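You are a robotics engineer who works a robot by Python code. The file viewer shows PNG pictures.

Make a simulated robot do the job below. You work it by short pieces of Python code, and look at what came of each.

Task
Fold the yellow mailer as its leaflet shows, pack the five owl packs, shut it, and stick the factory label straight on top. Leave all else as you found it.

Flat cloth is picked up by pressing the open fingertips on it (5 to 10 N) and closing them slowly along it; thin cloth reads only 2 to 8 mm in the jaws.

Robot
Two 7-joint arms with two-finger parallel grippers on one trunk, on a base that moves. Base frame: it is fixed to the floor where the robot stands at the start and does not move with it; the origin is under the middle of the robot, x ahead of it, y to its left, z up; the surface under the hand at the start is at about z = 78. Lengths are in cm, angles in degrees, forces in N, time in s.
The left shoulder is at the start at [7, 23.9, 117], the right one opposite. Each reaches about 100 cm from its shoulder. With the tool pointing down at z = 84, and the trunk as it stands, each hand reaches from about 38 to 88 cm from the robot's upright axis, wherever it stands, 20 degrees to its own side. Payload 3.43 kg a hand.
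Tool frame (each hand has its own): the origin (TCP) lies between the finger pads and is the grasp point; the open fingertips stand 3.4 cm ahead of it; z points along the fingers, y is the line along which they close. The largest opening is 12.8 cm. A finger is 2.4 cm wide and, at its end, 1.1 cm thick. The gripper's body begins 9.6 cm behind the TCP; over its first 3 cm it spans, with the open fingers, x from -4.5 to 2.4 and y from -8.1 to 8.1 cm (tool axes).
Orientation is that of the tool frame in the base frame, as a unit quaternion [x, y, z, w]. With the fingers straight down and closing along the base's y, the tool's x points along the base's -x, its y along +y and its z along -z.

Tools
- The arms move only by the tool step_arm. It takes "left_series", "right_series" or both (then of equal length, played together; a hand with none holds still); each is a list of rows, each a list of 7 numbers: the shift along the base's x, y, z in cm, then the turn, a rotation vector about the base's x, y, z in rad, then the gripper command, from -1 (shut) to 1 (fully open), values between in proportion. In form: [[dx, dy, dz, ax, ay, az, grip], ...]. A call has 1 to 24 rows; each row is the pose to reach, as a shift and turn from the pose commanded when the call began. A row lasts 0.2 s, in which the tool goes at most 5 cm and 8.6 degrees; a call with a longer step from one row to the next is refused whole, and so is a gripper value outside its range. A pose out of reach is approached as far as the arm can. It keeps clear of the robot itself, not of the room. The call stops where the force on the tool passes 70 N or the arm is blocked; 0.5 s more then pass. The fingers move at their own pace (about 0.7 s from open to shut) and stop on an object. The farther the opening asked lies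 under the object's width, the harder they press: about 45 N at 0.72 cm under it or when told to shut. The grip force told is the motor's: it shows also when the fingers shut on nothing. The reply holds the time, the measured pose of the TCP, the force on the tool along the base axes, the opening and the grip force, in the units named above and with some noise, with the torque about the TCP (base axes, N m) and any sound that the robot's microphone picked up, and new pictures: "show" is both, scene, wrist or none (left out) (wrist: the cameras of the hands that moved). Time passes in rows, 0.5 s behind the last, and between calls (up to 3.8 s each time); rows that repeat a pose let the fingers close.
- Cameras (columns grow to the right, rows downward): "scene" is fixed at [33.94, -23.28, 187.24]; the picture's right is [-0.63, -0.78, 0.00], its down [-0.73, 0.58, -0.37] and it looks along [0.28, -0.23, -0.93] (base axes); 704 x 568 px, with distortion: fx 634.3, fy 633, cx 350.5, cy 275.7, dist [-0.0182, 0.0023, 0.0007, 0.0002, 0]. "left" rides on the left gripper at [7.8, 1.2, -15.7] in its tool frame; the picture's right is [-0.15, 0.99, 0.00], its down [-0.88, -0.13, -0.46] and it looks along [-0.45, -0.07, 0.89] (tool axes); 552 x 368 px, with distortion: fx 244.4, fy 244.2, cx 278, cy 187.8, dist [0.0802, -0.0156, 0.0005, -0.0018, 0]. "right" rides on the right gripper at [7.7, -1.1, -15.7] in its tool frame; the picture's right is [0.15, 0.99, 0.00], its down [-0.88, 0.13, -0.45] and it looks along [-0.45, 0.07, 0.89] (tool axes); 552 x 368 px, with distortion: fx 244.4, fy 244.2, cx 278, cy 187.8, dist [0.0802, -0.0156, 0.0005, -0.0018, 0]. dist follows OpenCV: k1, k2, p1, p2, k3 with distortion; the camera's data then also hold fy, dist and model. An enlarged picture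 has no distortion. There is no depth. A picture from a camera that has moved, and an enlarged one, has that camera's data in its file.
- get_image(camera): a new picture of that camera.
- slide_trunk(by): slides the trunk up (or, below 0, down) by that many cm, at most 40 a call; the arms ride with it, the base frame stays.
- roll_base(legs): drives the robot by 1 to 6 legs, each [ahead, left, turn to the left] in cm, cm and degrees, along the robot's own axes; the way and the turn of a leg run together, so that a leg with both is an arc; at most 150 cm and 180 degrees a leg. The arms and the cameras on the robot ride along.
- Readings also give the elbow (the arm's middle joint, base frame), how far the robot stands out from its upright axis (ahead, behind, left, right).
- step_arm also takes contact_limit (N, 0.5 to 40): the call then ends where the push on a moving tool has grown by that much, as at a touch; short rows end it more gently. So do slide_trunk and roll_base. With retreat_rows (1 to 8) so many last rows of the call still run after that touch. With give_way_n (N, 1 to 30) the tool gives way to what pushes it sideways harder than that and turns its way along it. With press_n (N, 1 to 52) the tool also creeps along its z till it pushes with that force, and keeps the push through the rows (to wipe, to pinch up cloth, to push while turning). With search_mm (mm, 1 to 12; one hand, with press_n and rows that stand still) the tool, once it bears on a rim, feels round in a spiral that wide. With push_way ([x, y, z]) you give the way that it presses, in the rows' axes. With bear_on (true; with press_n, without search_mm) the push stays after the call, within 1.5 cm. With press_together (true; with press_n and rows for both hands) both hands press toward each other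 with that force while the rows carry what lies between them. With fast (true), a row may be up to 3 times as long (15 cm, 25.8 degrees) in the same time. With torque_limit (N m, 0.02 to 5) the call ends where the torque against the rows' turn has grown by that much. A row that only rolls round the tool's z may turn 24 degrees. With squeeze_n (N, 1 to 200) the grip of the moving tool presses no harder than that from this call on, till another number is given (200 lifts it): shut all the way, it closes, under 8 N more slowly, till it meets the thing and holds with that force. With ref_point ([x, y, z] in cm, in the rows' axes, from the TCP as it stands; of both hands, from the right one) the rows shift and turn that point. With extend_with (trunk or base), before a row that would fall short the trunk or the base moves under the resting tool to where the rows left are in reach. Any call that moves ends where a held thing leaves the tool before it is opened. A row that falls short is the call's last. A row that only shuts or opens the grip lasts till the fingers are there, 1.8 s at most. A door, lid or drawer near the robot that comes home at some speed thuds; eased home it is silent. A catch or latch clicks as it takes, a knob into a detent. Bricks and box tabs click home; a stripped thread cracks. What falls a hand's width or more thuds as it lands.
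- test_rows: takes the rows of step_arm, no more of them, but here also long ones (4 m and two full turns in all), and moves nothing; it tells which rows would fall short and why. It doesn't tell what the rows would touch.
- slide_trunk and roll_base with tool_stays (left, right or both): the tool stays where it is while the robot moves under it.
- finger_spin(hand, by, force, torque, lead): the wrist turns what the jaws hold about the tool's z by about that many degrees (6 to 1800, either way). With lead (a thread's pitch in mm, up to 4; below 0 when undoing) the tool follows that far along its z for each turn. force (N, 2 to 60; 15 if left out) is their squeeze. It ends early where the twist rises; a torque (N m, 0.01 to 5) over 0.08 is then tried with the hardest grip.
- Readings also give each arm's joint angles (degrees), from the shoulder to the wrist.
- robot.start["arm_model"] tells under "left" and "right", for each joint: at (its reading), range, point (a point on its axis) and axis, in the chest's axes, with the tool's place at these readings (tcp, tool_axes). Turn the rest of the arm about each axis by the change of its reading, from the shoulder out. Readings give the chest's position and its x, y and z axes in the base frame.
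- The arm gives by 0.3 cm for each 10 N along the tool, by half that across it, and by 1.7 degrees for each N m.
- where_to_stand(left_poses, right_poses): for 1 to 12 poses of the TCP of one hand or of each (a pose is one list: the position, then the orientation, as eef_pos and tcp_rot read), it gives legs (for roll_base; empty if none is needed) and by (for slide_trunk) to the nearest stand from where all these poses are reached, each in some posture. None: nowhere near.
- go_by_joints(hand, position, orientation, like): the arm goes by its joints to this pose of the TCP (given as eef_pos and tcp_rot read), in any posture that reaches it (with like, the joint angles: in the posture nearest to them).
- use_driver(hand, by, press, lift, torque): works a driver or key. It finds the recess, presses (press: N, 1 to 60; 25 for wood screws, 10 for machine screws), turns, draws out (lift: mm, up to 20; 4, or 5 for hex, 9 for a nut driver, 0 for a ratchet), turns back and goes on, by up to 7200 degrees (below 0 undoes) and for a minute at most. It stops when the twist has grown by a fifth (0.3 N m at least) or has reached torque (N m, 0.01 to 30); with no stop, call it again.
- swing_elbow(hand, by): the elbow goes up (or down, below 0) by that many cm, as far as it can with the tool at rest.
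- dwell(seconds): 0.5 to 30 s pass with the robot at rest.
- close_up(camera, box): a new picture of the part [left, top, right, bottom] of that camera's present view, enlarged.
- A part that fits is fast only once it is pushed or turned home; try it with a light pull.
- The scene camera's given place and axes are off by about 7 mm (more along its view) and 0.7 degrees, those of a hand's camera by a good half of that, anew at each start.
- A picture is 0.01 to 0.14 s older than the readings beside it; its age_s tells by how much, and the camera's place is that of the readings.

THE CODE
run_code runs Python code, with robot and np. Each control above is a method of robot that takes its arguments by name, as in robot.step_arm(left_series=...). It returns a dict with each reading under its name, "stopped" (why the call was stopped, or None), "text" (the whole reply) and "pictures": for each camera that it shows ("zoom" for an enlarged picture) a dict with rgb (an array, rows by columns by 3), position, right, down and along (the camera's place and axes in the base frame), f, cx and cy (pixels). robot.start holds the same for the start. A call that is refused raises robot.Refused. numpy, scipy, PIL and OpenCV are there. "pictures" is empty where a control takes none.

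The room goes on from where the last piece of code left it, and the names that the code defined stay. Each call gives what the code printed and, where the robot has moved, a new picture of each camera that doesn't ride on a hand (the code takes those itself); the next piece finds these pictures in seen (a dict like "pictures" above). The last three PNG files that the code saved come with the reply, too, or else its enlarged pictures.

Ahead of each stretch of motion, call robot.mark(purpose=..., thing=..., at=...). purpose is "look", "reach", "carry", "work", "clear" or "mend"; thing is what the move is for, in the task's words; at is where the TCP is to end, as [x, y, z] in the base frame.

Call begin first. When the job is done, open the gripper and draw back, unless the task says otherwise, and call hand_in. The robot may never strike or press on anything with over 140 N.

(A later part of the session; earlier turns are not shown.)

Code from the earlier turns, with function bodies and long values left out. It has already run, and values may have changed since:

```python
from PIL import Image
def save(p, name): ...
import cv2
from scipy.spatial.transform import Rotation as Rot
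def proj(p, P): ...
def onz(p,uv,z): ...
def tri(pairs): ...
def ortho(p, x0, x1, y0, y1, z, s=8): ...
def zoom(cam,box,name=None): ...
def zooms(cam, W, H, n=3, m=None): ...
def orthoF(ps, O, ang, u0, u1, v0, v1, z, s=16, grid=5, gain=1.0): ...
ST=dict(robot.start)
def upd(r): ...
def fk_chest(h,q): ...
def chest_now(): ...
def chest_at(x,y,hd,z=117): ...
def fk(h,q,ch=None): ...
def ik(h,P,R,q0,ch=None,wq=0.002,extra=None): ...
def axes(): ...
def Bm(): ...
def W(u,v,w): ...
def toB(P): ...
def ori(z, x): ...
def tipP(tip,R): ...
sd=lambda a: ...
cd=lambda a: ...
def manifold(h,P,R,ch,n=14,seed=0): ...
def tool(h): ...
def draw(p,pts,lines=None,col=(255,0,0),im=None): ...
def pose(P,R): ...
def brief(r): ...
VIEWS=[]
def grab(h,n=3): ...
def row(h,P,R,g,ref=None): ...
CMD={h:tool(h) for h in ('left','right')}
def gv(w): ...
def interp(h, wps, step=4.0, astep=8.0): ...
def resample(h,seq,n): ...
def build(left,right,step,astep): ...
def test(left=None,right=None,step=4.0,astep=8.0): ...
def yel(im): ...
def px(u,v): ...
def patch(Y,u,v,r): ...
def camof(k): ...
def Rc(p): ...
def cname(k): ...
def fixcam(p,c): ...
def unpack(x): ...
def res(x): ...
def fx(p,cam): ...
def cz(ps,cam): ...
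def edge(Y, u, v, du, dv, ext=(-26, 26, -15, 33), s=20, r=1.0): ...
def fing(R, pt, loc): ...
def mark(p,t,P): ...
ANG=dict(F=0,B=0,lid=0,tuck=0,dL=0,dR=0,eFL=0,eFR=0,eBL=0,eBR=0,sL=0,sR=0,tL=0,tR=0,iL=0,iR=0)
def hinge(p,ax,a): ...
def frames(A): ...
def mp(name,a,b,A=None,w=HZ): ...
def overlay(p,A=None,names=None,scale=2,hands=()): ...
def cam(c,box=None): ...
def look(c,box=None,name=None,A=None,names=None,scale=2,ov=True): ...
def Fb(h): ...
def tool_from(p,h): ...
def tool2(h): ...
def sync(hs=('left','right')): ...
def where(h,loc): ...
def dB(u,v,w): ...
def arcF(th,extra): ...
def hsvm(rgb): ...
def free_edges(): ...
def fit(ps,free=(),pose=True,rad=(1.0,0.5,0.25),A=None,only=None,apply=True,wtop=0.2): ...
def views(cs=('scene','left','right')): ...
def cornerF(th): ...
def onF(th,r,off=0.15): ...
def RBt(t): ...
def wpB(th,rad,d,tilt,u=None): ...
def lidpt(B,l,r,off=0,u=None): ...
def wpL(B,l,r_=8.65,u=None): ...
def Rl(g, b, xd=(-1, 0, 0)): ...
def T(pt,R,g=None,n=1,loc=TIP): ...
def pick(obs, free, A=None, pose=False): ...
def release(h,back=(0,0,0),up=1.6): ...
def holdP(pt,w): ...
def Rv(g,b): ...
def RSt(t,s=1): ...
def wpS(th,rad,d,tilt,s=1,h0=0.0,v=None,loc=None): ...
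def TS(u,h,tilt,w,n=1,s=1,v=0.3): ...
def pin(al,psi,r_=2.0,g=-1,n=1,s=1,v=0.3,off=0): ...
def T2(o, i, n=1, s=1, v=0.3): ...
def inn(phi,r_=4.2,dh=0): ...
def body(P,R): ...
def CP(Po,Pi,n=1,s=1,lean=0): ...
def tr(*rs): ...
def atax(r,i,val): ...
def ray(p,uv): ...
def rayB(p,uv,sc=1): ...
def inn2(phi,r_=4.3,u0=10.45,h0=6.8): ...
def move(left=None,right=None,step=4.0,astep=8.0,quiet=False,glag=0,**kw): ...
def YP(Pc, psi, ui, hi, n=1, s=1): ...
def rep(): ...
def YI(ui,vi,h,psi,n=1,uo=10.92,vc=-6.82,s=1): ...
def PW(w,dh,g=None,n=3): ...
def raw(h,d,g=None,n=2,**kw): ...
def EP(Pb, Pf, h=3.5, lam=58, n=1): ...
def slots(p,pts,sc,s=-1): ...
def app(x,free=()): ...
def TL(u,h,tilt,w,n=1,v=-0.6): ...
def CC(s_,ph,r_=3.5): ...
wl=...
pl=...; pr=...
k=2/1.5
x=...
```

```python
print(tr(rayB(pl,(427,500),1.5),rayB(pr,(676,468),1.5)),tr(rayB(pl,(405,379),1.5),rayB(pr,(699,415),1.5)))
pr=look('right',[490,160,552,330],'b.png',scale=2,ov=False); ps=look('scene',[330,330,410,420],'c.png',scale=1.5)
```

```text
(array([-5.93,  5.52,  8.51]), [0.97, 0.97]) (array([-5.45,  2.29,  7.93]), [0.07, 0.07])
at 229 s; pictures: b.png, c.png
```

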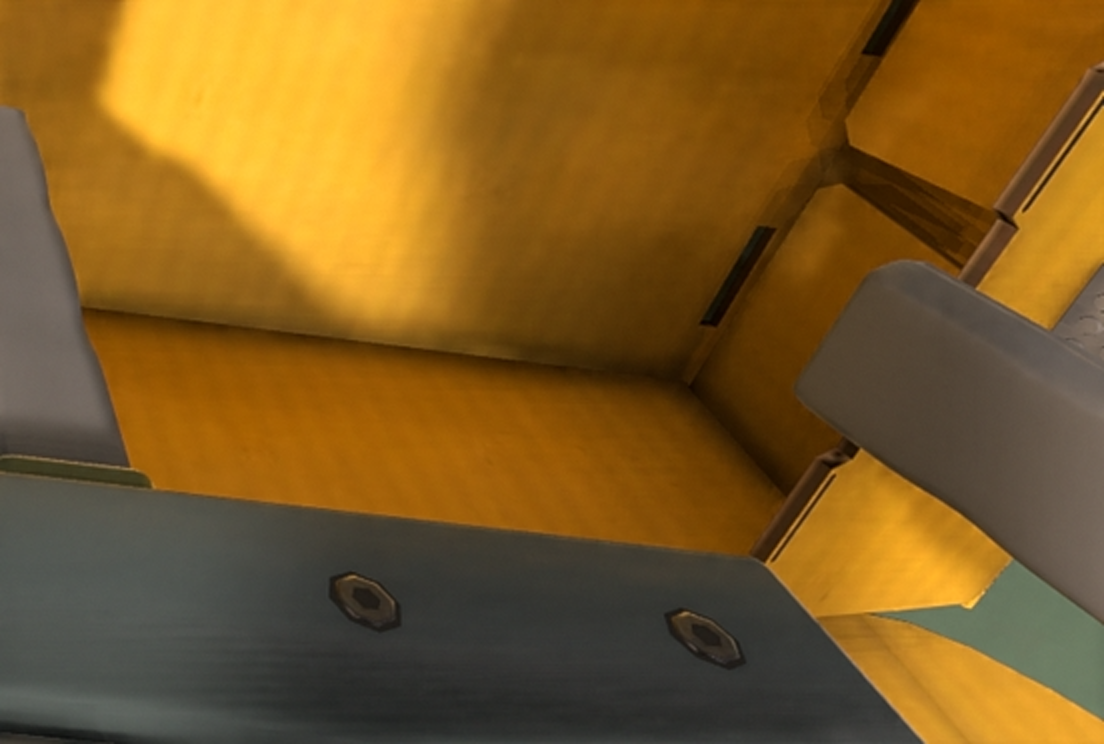

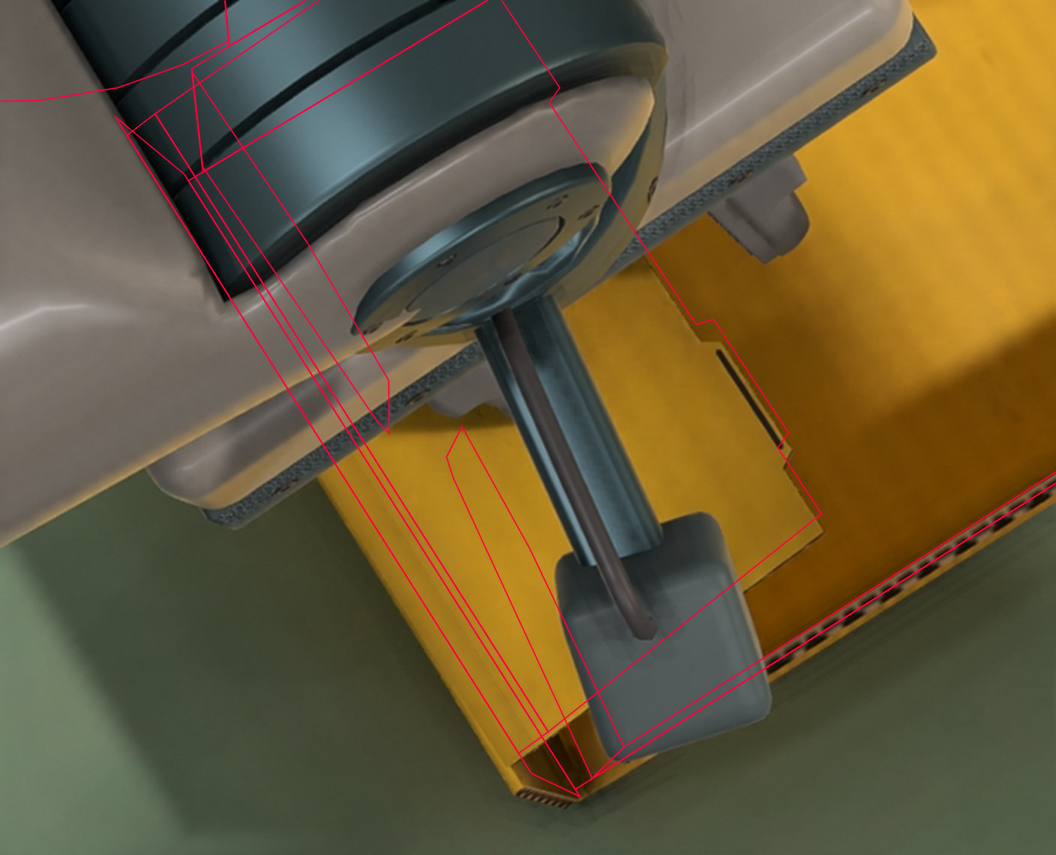

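```python
def TL2(o,i,n=1,v=-0.6): return T2(o,i,n,-1,v)
wl=[TL2((7.45,7.55),(5.3,8.5),3),TL2((7.2,7.4),(6.8,7.55),3),TL2((7.15,7.25),(6.75,7.27),3),TL2((9.3,7.2),(6.75,7.15),3),TL2((12.2,7.15),(6.7,7.0),4)]
print([round(6.4*(w[2]+1),1) for w in wl])
mark('work','left inner wall of the yellow mailer',wl[-1][0])
if test(left=wl):
    r=move(left=wl,glag=1.2)
    w=ST['left_gripper_width']; print(where('left',(0,w/2,3.4)),where('left',(0,-w/2,3.4)))
    ANG.update(sL=85,tL=88)
    pl=look('left',[180,60,380,260],'a.png',scale=1.5); pr=look('right',[420,100,552,330],'b.png',scale=1.5,ov=False)
```

```text
[2.4, 0.4, 0.4, 2.6, 5.5]
test(16 rows): every row is in reach
t=233.4 stop=None
 l tipB [-9.58 -0.56  7.17] zB [-0.03 -0.   -1.  ] xB [ 0. -1.  0.] F [-0.6  0.2  1.6] w 5.52 g 0 q [ 67 -16 -88  65  67 -90  90] elb r-6 z115
 r tipB [10.29 -0.3   2.67] zB [-0.    0.01 -1.  ] xB [-0.   -1.   -0.01] F [-0.  -0.7  0.2] w 0.85 g 33 q [ 62  61 -85  97  73 -72  30] elb r63 z119
 extra {"left joints allow a turn about the tool's z of": [260.0, -90.0], 'stops so far': '1, the hardest at 115 N'}
[-12.313  -0.558   7.351] [-6.795 -0.551  7.211]
at 233 s; pictures: scene, a.png, b.png
```

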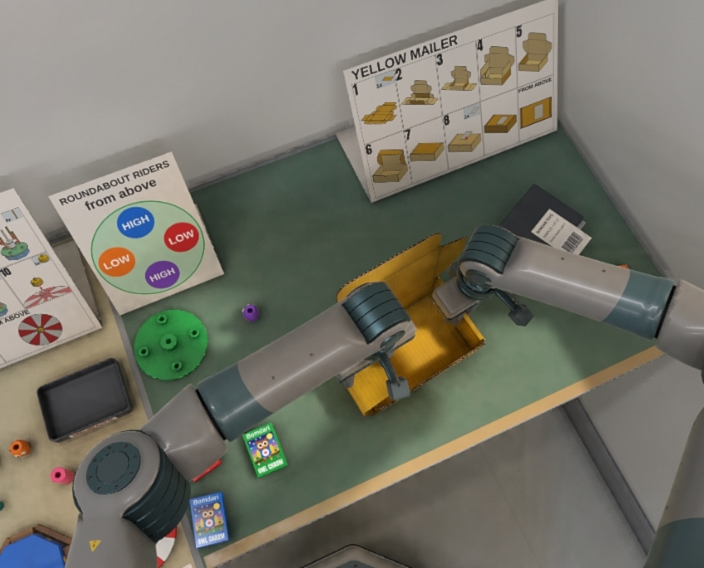

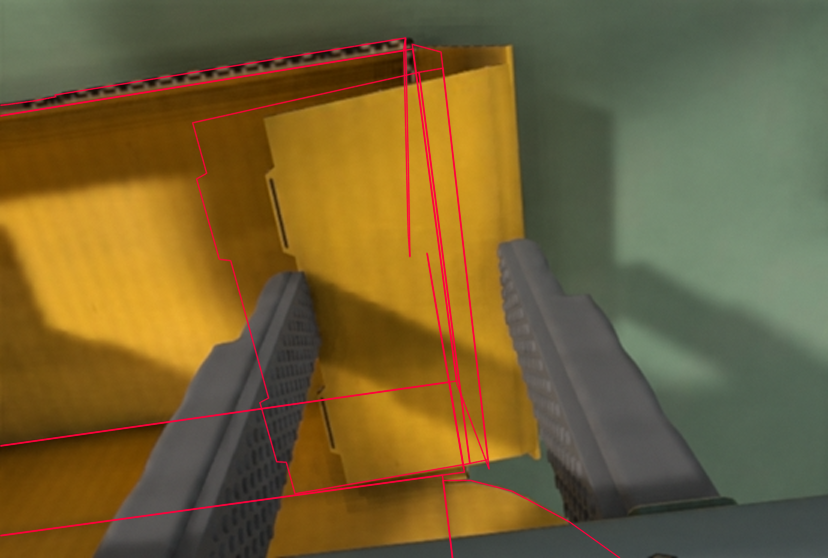

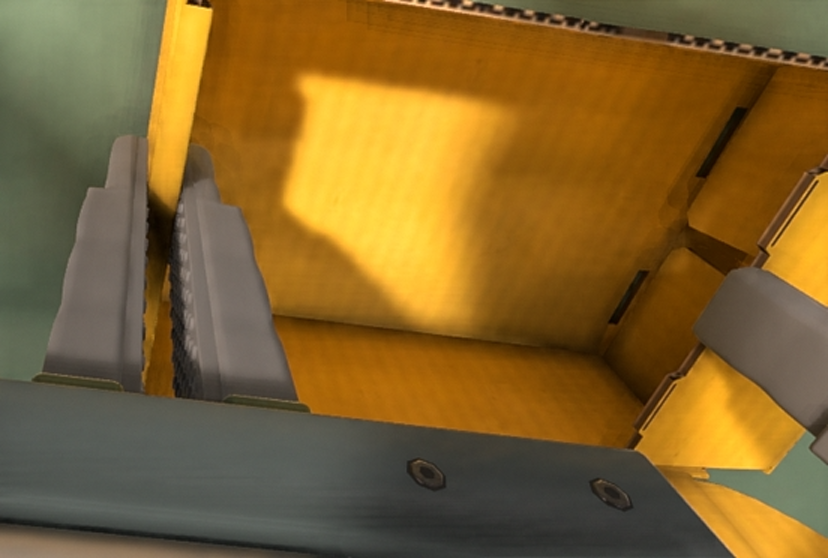

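```python
wl=[TL2((14.0,7.1),(6.95,7.0),3),TL2((13.8,5.0),(7.05,6.95),3),TL2((12.6,5.0),(7.0,6.95),2),TL2((10.98,5.2),(6.7,6.9),4)]
print([round(6.4*(w[2]+1),1) for w in wl])
r=move(left=wl,glag=1.2)
w=ST['left_gripper_width']; print(where('left',(0,w/2,3.4)),where('left',(0,-w/2,3.4)))
ANG.update(sL=89,tL=85)
pl=look('left',[180,60,380,260],'a.png',scale=1.5); pr=look('right',[420,100,552,330],'b.png',scale=1.5,ov=False)
```

```text
[7.1, 7.0, 5.9, 4.6]
!! left off by 1.30 cm 1.4 deg
t=236.2 stop=None
 l tipB [-9.68 -0.54  7.07] zB [ 0.35  0.   -0.94] xB [ 0. -1. -0.] F [-12.6  -0.   20.6] w 4.69 g 2 q [ 61  -2 -83  84  59 -74  92] elb r-16 z109
 r tipB [10.49 -0.42  2.76] zB [ 0.01  0.   -1.  ] xB [-0.01 -1.   -0.  ] F [ 6.   1.2 -0.1] w 0.85 g 33 q [ 62  61 -85  96  73 -72  30] elb r63 z119
 extra {"left joints allow a turn about the tool's z of": [270.0, -100.0], 'stops so far': '1, the hardest at 115 N'}
[-11.617  -0.522   6.225] [-7.217 -0.507  7.848]
at 236 s; pictures: scene, a.png, b.png
```

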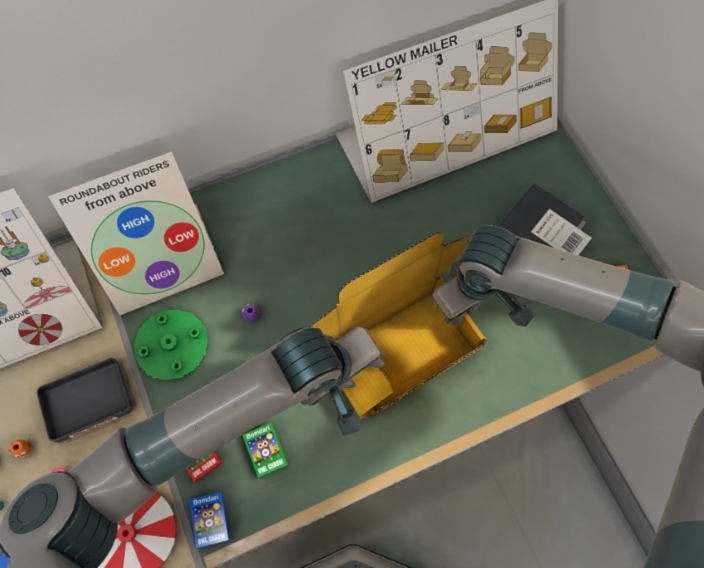

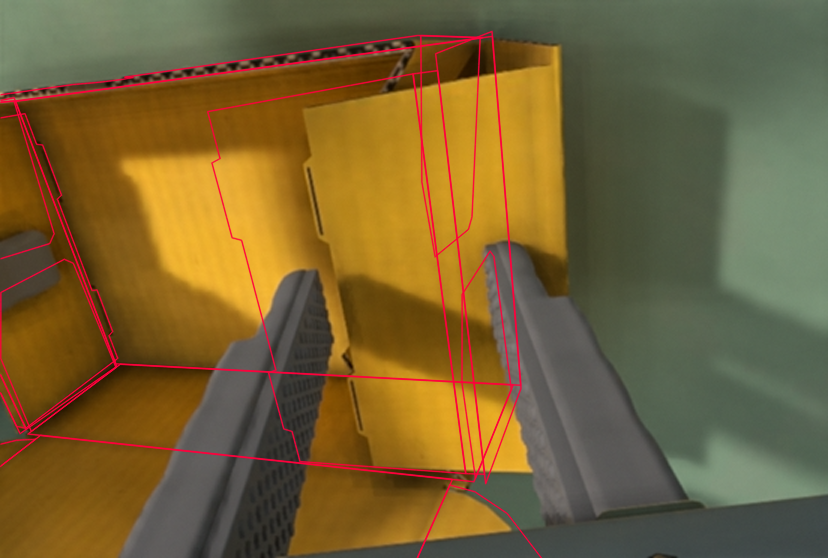

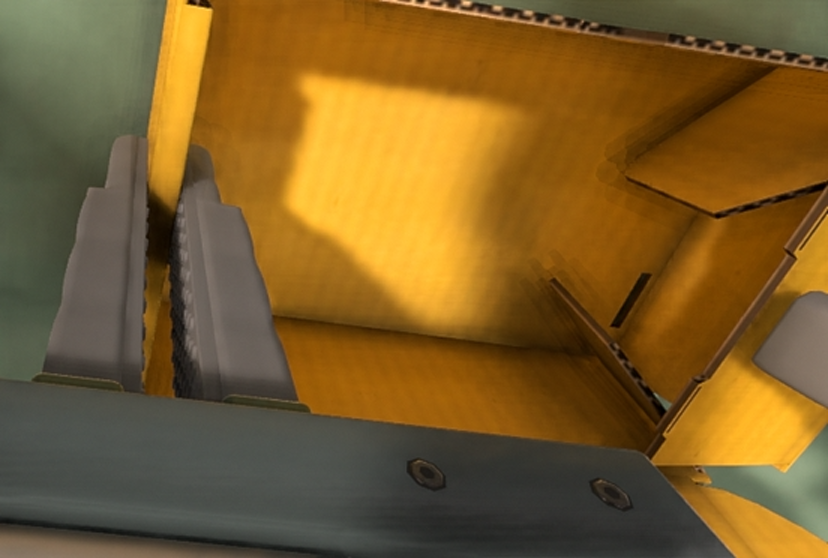

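```python
CMD['left']=(wl[-1][0],wl[-1][1])
wl=[TL(-11.7,6.5,20,4.7,2),TL(-12.4,7.6,18,5,2),TL(-14.3,7.2,15,6,2),TL(-16.6,5.9,14,7.5,2),TL(-16.5,3.0,15,8,2)]
wl2=[TL(-15.3,3.06,15,8.5,2),TL(-14.0,4.16,25,9,2),TL(-12.8,4.82,35,9,2),TL(-11.75,5.12,45,9,2),TL(-10.95,5.2,52,9,2)]
test(left=wl+wl2)
mark('mend','left side wall of the yellow mailer',wl[-1][0])
r=move(left=wl,glag=1.2)
w=ST['left_gripper_width']; print(where('left',(0,w/2,3.4)),where('left',(0,-w/2,3.4)))
ANG.update(sL=41,tL=52)
pl=look('left',[140,60,380,260],'a.png',scale=1.5); pr=look('right',[420,100,552,330],'b.png',scale=1.5)
```

```text
test(20 rows): every row is in reach
t=239.2 stop=None
 l tipB [-12.95  -0.64   4.19] zB [ 0.26 -0.   -0.97] xB [ 0. -1.  0.] F [-0.4 -0.2  0.2] w 8.06 g 0 q [ 60  -1 -86  84  59 -76  92] elb r-17 z109
 r tipB [10.24 -0.35  2.73] zB [-0.  0. -1.] xB [-0.01 -1.   -0.  ] F [-0.8 -0.2  1.8] w 0.85 g 33 q [ 62  61 -85  96  74 -72  30] elb r63 z119
 extra {"left joints allow a turn about the tool's z of": [270.0, -100.0], 'stops so far': '1, the hardest at 115 N'}
[-16.698  -0.603   3.098] [-8.913 -0.577  5.183]
at 239 s; pictures: scene, a.png, b.png
```

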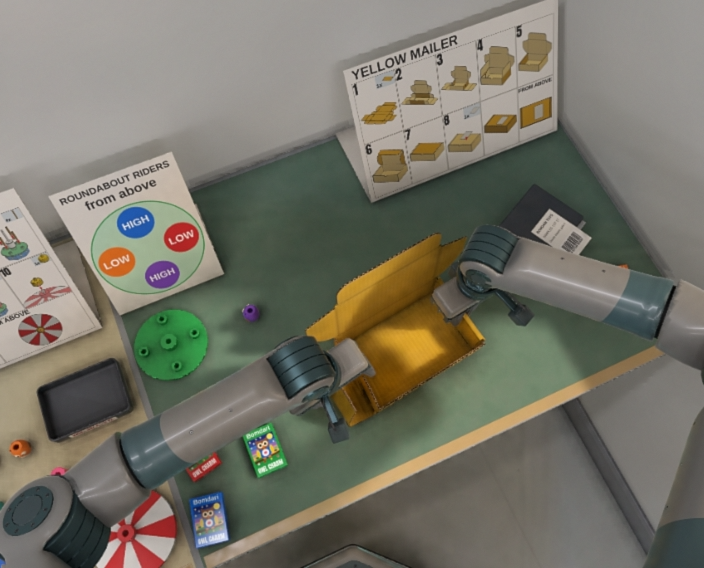

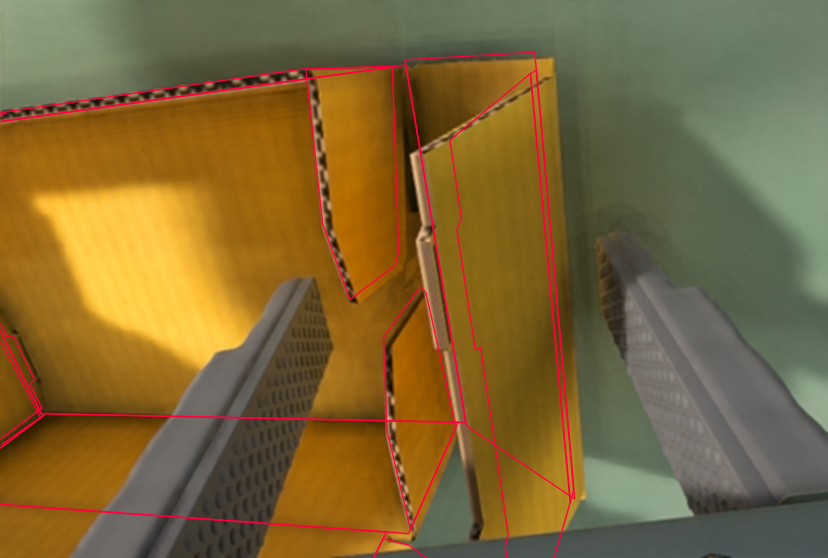

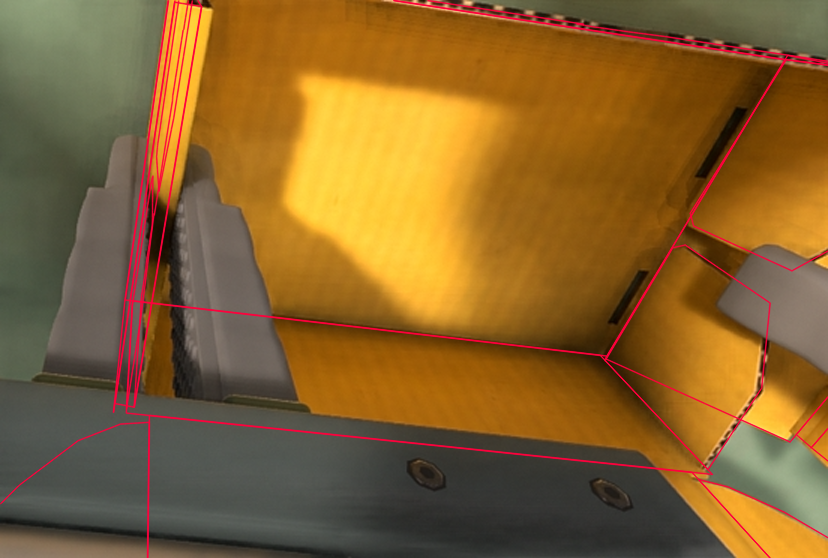

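```python
wl2=[TL(-15.5,2.9,15,8.5,2),TL(-14.0,4.16,24,9,2),TL(-12.8,4.82,33,9,2),TL(-11.75,5.12,41,8.8,2),TL(-11.0,5.2,46,8.2,2),TL(-11.0,5.2,45,6.2,3),TL2((10.98,5.2),(6.4,8.0),2),TL2((10.98,5.2),(6.2,6.5),3)]
mark('work','left side wall and inner wall of the yellow mailer',wl2[-1][0])
r=move(left=wl2,glag=1.2,contact_limit=15)
w=ST['left_gripper_width']; print(where('left',(0,w/2,3.4)),where('left',(0,-w/2,3.4)))
ANG.update(sL=89,tL=80,iL=10)
pl=look('left',[180,40,380,260],'a.png',scale=1.5); pr=look('right',[420,100,552,330],'b.png',scale=1.5,ov=False)
```

```text
t=244.3 stop=None
 l tipB [-8.78 -0.63  6.01] zB [ 0.26 -0.01 -0.96] xB [-0.   -1.    0.01] F [-1.2 -1.   0.5] w 4.95 g 1 q [ 62  -6 -85  79  61 -77  91] elb r-13 z111
 r tipB [10.25 -0.35  2.73] zB [-0.  0. -1.] xB [-0.01 -1.   -0.  ] F [ 1.2 -0.9  1.5] w 0.85 g 32 q [ 62  61 -85  97  73 -72  30] elb r63 z119
 extra {"left joints allow a turn about the tool's z of": [270.0, -100.0], 'stops so far': '1, the hardest at 115 N'}
[-11.015  -0.693   5.4  ] [-6.242 -0.688  6.712]
at 244 s; pictures: scene, a.png, b.png
```

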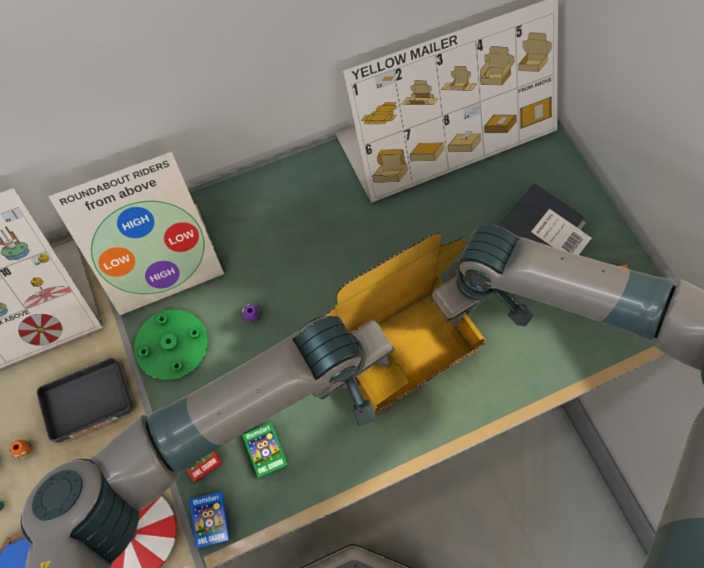

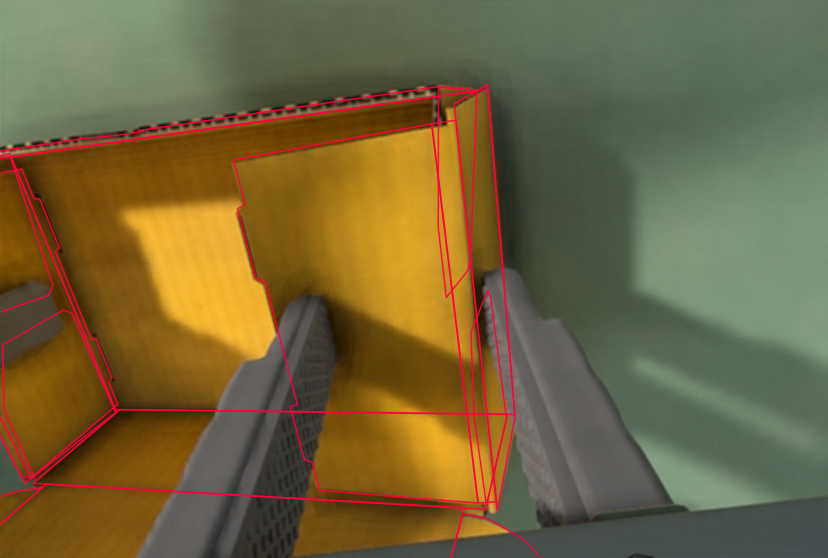

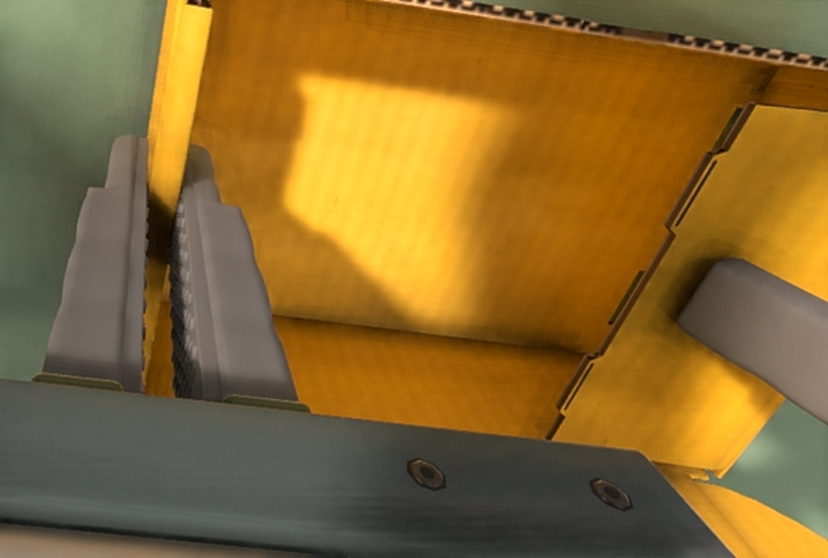

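```python
wl=[TL2((10.98,4.9),(6.15,5.3),3),TL2((11.0,4.25),(6.5,4.3),3),TL2((11.0,3.4),(7.2,3.4),3),TL2((11.0,2.7),(8.1,2.7),3),TL2((11.0,2.45),(8.9,2.45),3)]
r=move(left=wl,glag=1.2,contact_limit=20)
w=ST['left_gripper_width']; print(where('left',(0,w/2,3.4)),where('left',(0,-w/2,3.4)))
pl=look('left',[200,40,380,260],'a.png',scale=1.5,ov=False); pr=look('right',[440,100,552,280],'b.png',scale=1.5,ov=False)
```

```text
t=248.3 stop=None
 l tipB [-10.07  -0.64   2.78] zB [ 0.01 -0.   -1.  ] xB [-0. -1.  0.] F [ 1.9 -0.6  4.3] w 2.21 g 9 q [ 64 -15 -90  64  64 -85  88] elb r-6 z112
 r tipB [10.27 -0.36  2.73] zB [ 0.  0. -1.] xB [-0.01 -1.   -0.  ] F [0.2 0.4 0.9] w 0.85 g 32 q [ 62  61 -85  96  73 -72  30] elb r63 z120
 extra {"left joints allow a turn about the tool's z of": [260.0, -90.0], 'stops so far': '1, the hardest at 115 N'}
[-10.984  -0.457   2.825] [-8.774 -0.462  2.836]
at 248 s; pictures: scene, a.png, b.png
```

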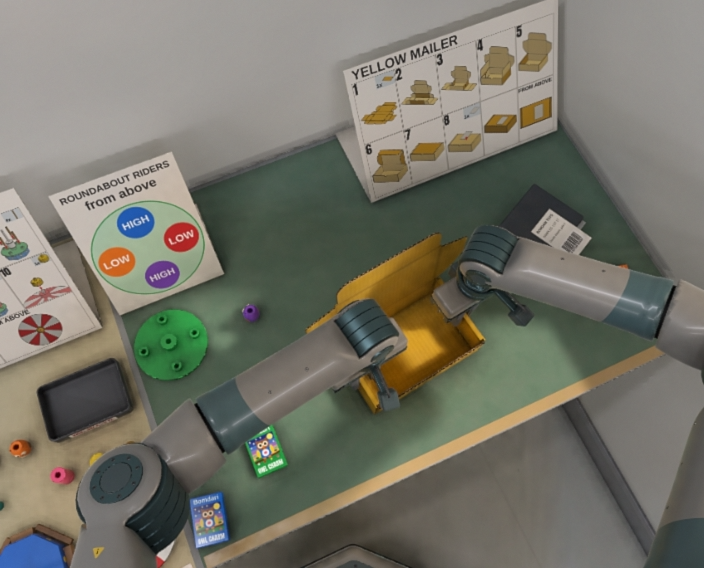

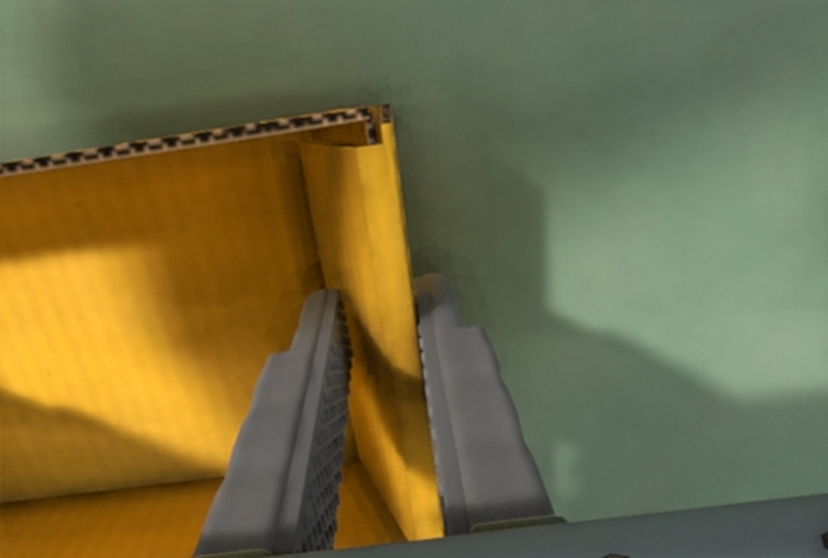

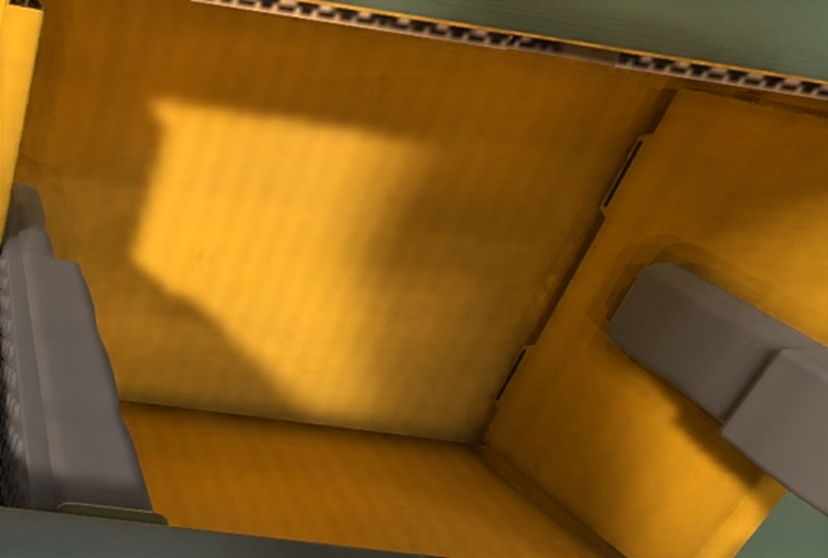

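```python
Rr=RSt(0,-1)
wl=[TL(-10.95,2.75,0,1.5,3),TL(-10.92,2.85,0,0.9,3),T((-10.47,-0.6,2.85),Rr,gv(0.3),2)]
r=move(left=wl,glag=1.2,contact_limit=25)
pr=look('right',[470,110,552,230],'b.png',scale=1.5,ov=False)
if not r['stopped'] and ST['left_gripper_width']<1.05:
    r=raw('left',[0,0,-1.5],n=7,contact_limit=38,squeeze_n=22)
    pr=look('right',[470,110,552,230],'c.png',scale=1.5,ov=False)
```

```text
t=250.9 stop=None
 l tipB [-10.43  -0.65   2.97] zB [ 0.02 -0.   -1.  ] xB [-0. -1.  0.] F [3.  0.4 1.2] w 1.69 g 31 q [ 64 -14 -90  66  64 -84  89] elb r-7 z112
 r tipB [10.12 -0.38  2.65] zB [-0.01  0.01 -1.  ] xB [-0.   -1.   -0.01] F [-3.3  0.4  1.9] w 0.85 g 33 q [ 62  61 -85  96  74 -71  30] elb r63 z119
 extra {'left_mean force': [-0.06, -4.1, 1.57], 'right_mean force': [0.38, 2.82, 1.14], "left joints allow a turn about the tool's z of": [260.0, -90.0], 'stops so far': '1, the hardest at 115 N'}
at 251 s; pictures: scene, b.png
```

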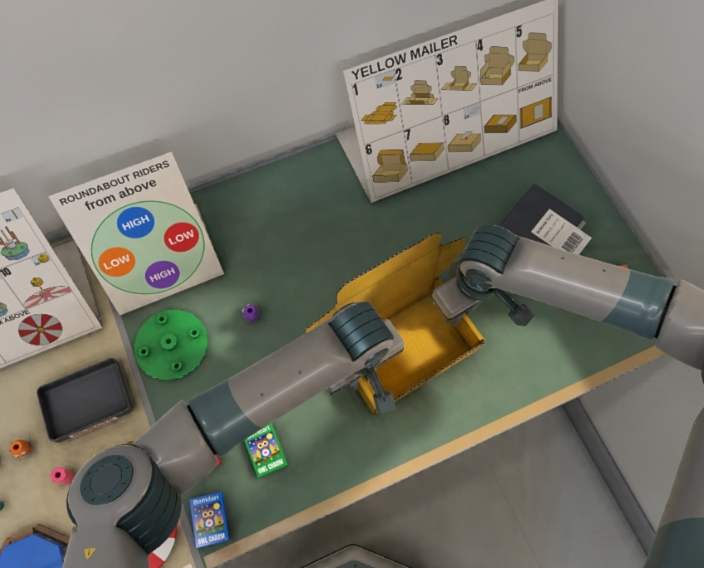

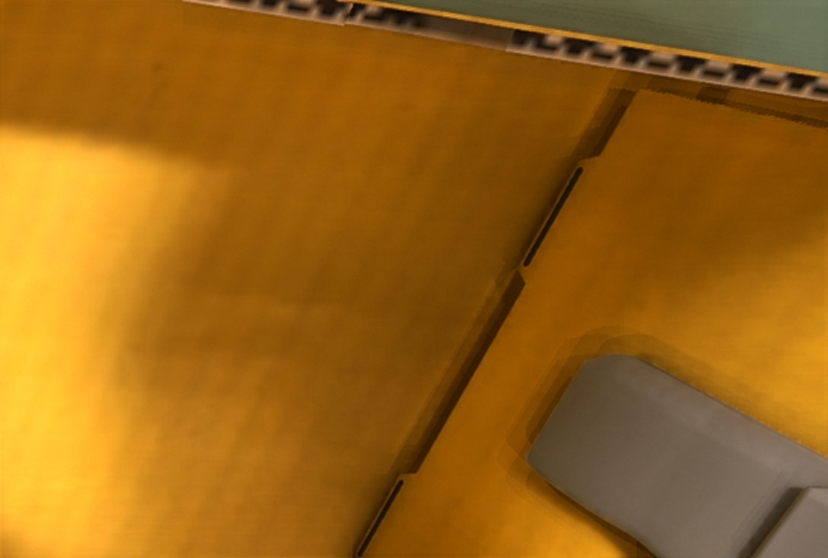

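```python
def TW(tilt,h=2.85,n=2):
    P,R,g,n=TL(-10.92,h,tilt,0.9,n); return (P,R,-1,n)
r=move(left=[TW(4,2.95,3),TW(4,2.95,1),TW(0,2.95,3)],squeeze_n=200,contact_limit=25)
pr=look('right',[470,110,552,230],'b.png',scale=1.5,ov=False); pl=look('left',[230,50,330,200],'a.png',scale=1.5,ov=False)
```

```text
t=252.8 stop=None
 l tipB [-10.59  -0.59   3.1 ] zB [-0. -0. -1.] xB [-0. -1.  0.] F [-2.4 -0.7  0.1] w 0.79 g 42 q [ 64 -14 -90  65  64 -86  88] elb r-7 z112
 r tipB [10.44 -0.32  2.73] zB [-0.    0.01 -1.  ] xB [-0.01 -1.   -0.01] F [ 1.5 -0.8  1.4] w 0.85 g 33 q [ 62  61 -85  96  73 -72  30] elb r63 z119
 extra {"left joints allow a turn about the tool's z of": [260.0, -90.0], 'stops so far': '1, the hardest at 115 N'}
at 253 s; pictures: scene, b.png, a.png
```

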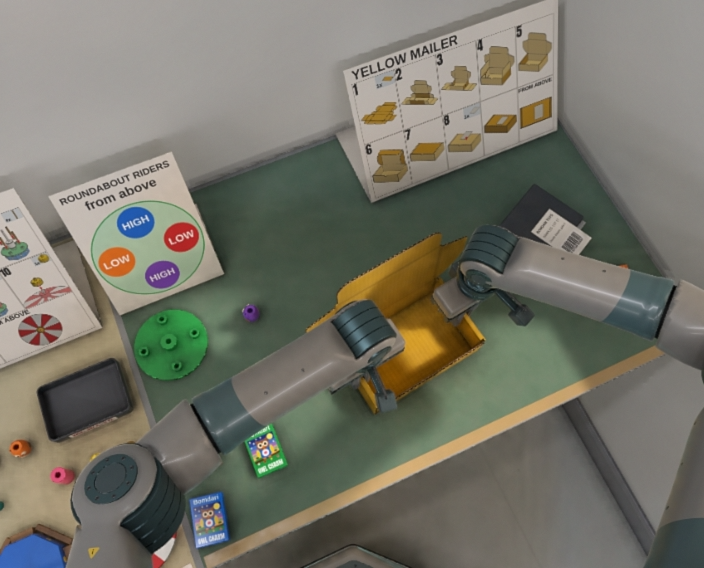

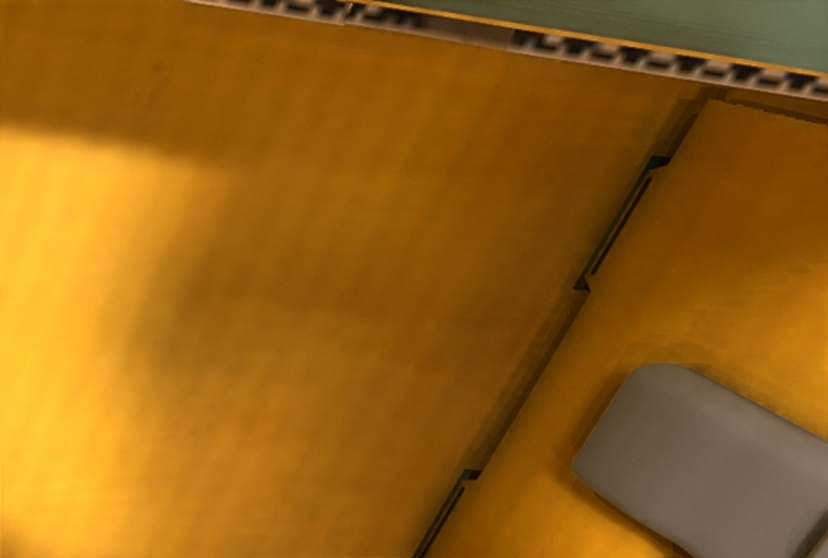

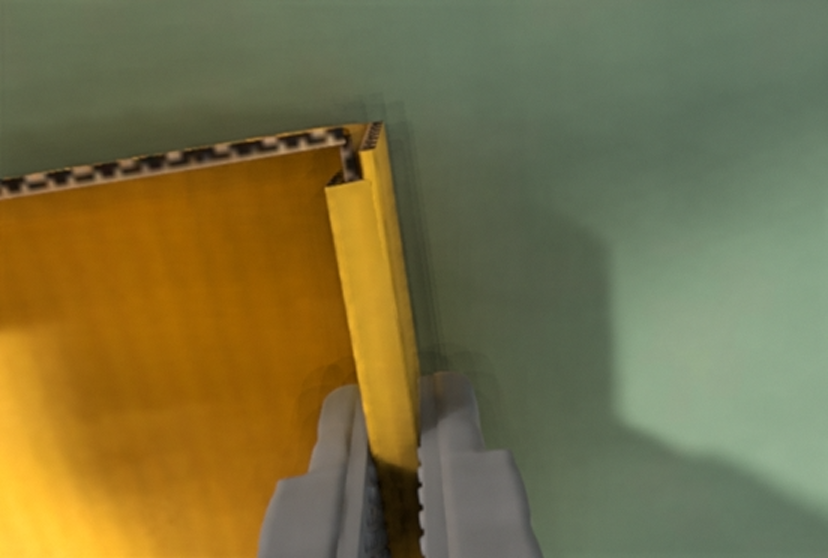

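```python
r=raw('left',[0.05,0,-1.6],n=8,contact_limit=38,squeeze_n=20)
pr=look('right',[470,110,552,230],'b.png',scale=1.5,ov=False); pl=look('left',[20,120,140,280],'a.png',scale=1.5,ov=False)
```

```text
t=255.0 stop=None
 l tipB [-10.57  -0.54   2.85] zB [-0.01 -0.   -1.  ] xB [-0. -1.  0.] F [-6.  -2.7 29.7] w 0.89 g 22 q [ 63 -15 -90  64  64 -86  87] elb r-7 z112
 r tipB [10.44 -0.32  2.74] zB [ 0.01  0.01 -1.  ] xB [-0.01 -1.   -0.01] F [ 3.   3.1 -0.7] w 0.85 g 33 q [ 62  61 -85  96  73 -72  30] elb r63 z119
 extra {"left joints allow a turn about the tool's z of": [260.0, -90.0], 'heard': 'click, click', 'stops so far': '1, the hardest at 115 N'}
at 255 s; pictures: scene, b.png, a.png
```

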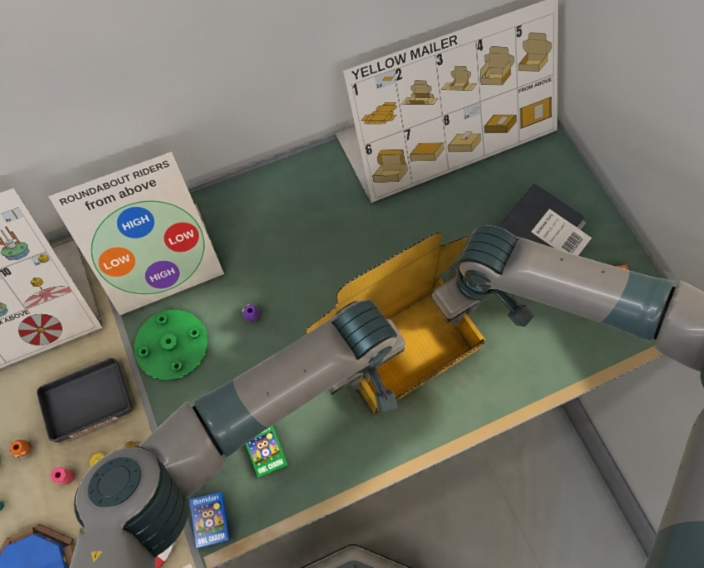

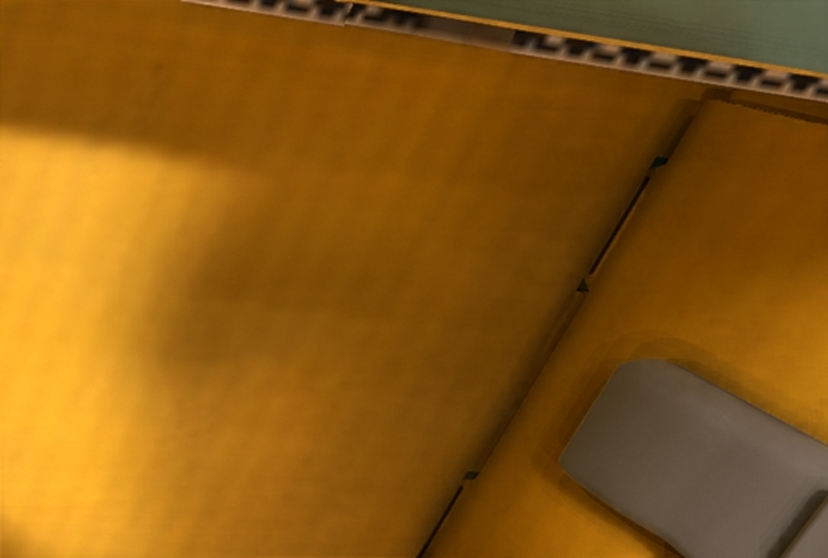

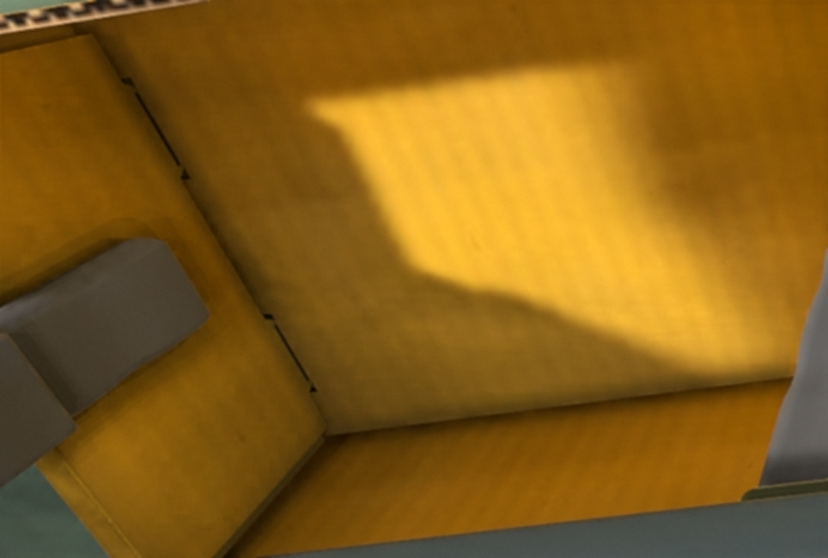

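```python
print(len(VIEWS),[type(v) for v in VIEWS])
v=VIEWS[3]; v=v if 'rgb' in v else list(v.values())[0]
print({k:np.round(x,2) for k,x in v.items() if k in('position','along','right')})
Image.fromarray(cv2.resize(np.asarray(v['rgb']).astype(np.uint8),None,fx=2,fy=2,interpolation=cv2.INTER_CUBIC)).save('a.png')
pl=look('left',None,'b.png',ov=False); pr=look('right',None,'c.png',ov=False)
for yaw in(0,45,90,-45,-90):
    q=Rot.from_matrix(Rot.from_euler('z',yaw,degrees=True).as_matrix()@np.diag([-1,1,-1.])).as_quat()
    print(yaw,robot.where_to_stand(left_poses=[[64,36,82.5,*q]])['text'][:200])
```

```text
9 [<class 'dict'>, <class 'dict'>, <class 'dict'>, <class 'dict'>, <class 'dict'>, <class 'dict'>, <class 'dict'>, <class 'dict'>, <class 'dict'>]
Traceback (most recent call last):
  File "code141", line 4, in <module>
    print({k:np.round(x,2) for k,x in v.items() if k in('position','along','right')})
                                      ^^^^^^^
AttributeError: 'str' object has no attribute 'items'
at 255 s; pictures: none, as the robot has not moved
```

```python
for i,v in enumerate(VIEWS): print(i,{k:(type(x).__name__ if not isinstance(x,str) else x) for k,x in v.items()})
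v=[x for x in VIEWS[3].values() if isinstance(x,dict) and 'rgb' in x]
if v:
    v=v[0]; print({k:np.round(x,2) for k,x in v.items() if k in('position','along','right')})
    Image.fromarray(cv2.resize(np.asarray(v['rgb']).astype(np.uint8),None,fx=2,fy=2,interpolation=cv2.INTER_CUBIC)).save('a.png')
pl=look('left',None,'b.png',ov=False); pr=look('right',None,'c.png',ov=False)
for yaw in(0,45,90,-45,-90):
    q=Rot.from_matrix(Rot.from_euler('z',yaw,degrees=True).as_matrix()@np.diag([-1,1,-1.])).as_quat()
    print(yaw,robot.where_to_stand(left_poses=[[64,36,82.5,*map(float,q)]])['text'][:200])
```

```text
0 {'cam': 'right', 'P': 'ndarray', 'R': 'ndarray', 'full': 'dict', 'z': 'list', 'w': 'float'}
1 {'cam': 'left', 'P': 'ndarray', 'R': 'ndarray', 'full': 'dict', 'z': 'list', 'w': 'float'}
2 {'cam': 'right', 'P': 'ndarray', 'R': 'ndarray', 'full': 'dict', 'z': 'list', 'w': 'float'}
3 {'cam': 'left', 'P': 'ndarray', 'R': 'ndarray', 'full': 'dict', 'z': 'list', 'w': 'float'}
4 {'cam': 'right', 'P': 'ndarray', 'R': 'ndarray', 'full': 'dict', 'z': 'list', 'w': 'float'}
5 {'cam': 'right', 'P': 'ndarray', 'R': 'ndarray', 'full': 'dict', 'z': 'list', 'w': 'float'}
6 {'cam': 'left', 'P': 'ndarray', 'R': 'ndarray', 'full': 'dict', 'z': 'list', 'w': 'float'}
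7 {'cam': 'right', 'P': 'ndarray', 'R': 'ndarray', 'full': 'dict', 'z': 'list', 'w': 'float'}
8 {'cam': 'left', 'P': 'ndarray', 'R': 'ndarray', 'full': 'dict', 'z': 'list', 'w': 'float'}
{'position': array([ 60.54,  -4.43, 134.91]), 'right': array([0.15, 0.99, 0.  ]), 'along': array([ 0.45, -0.06, -0.89])}
0 legs: []
by: 0.0
45 legs: []
by: 0.0
90 legs: []
by: 0.0
-45 legs: []
by: 0.0
-90 legs: []
by: 0.0
at 255 s; pictures: scene, a.png, b.png, c.png
```

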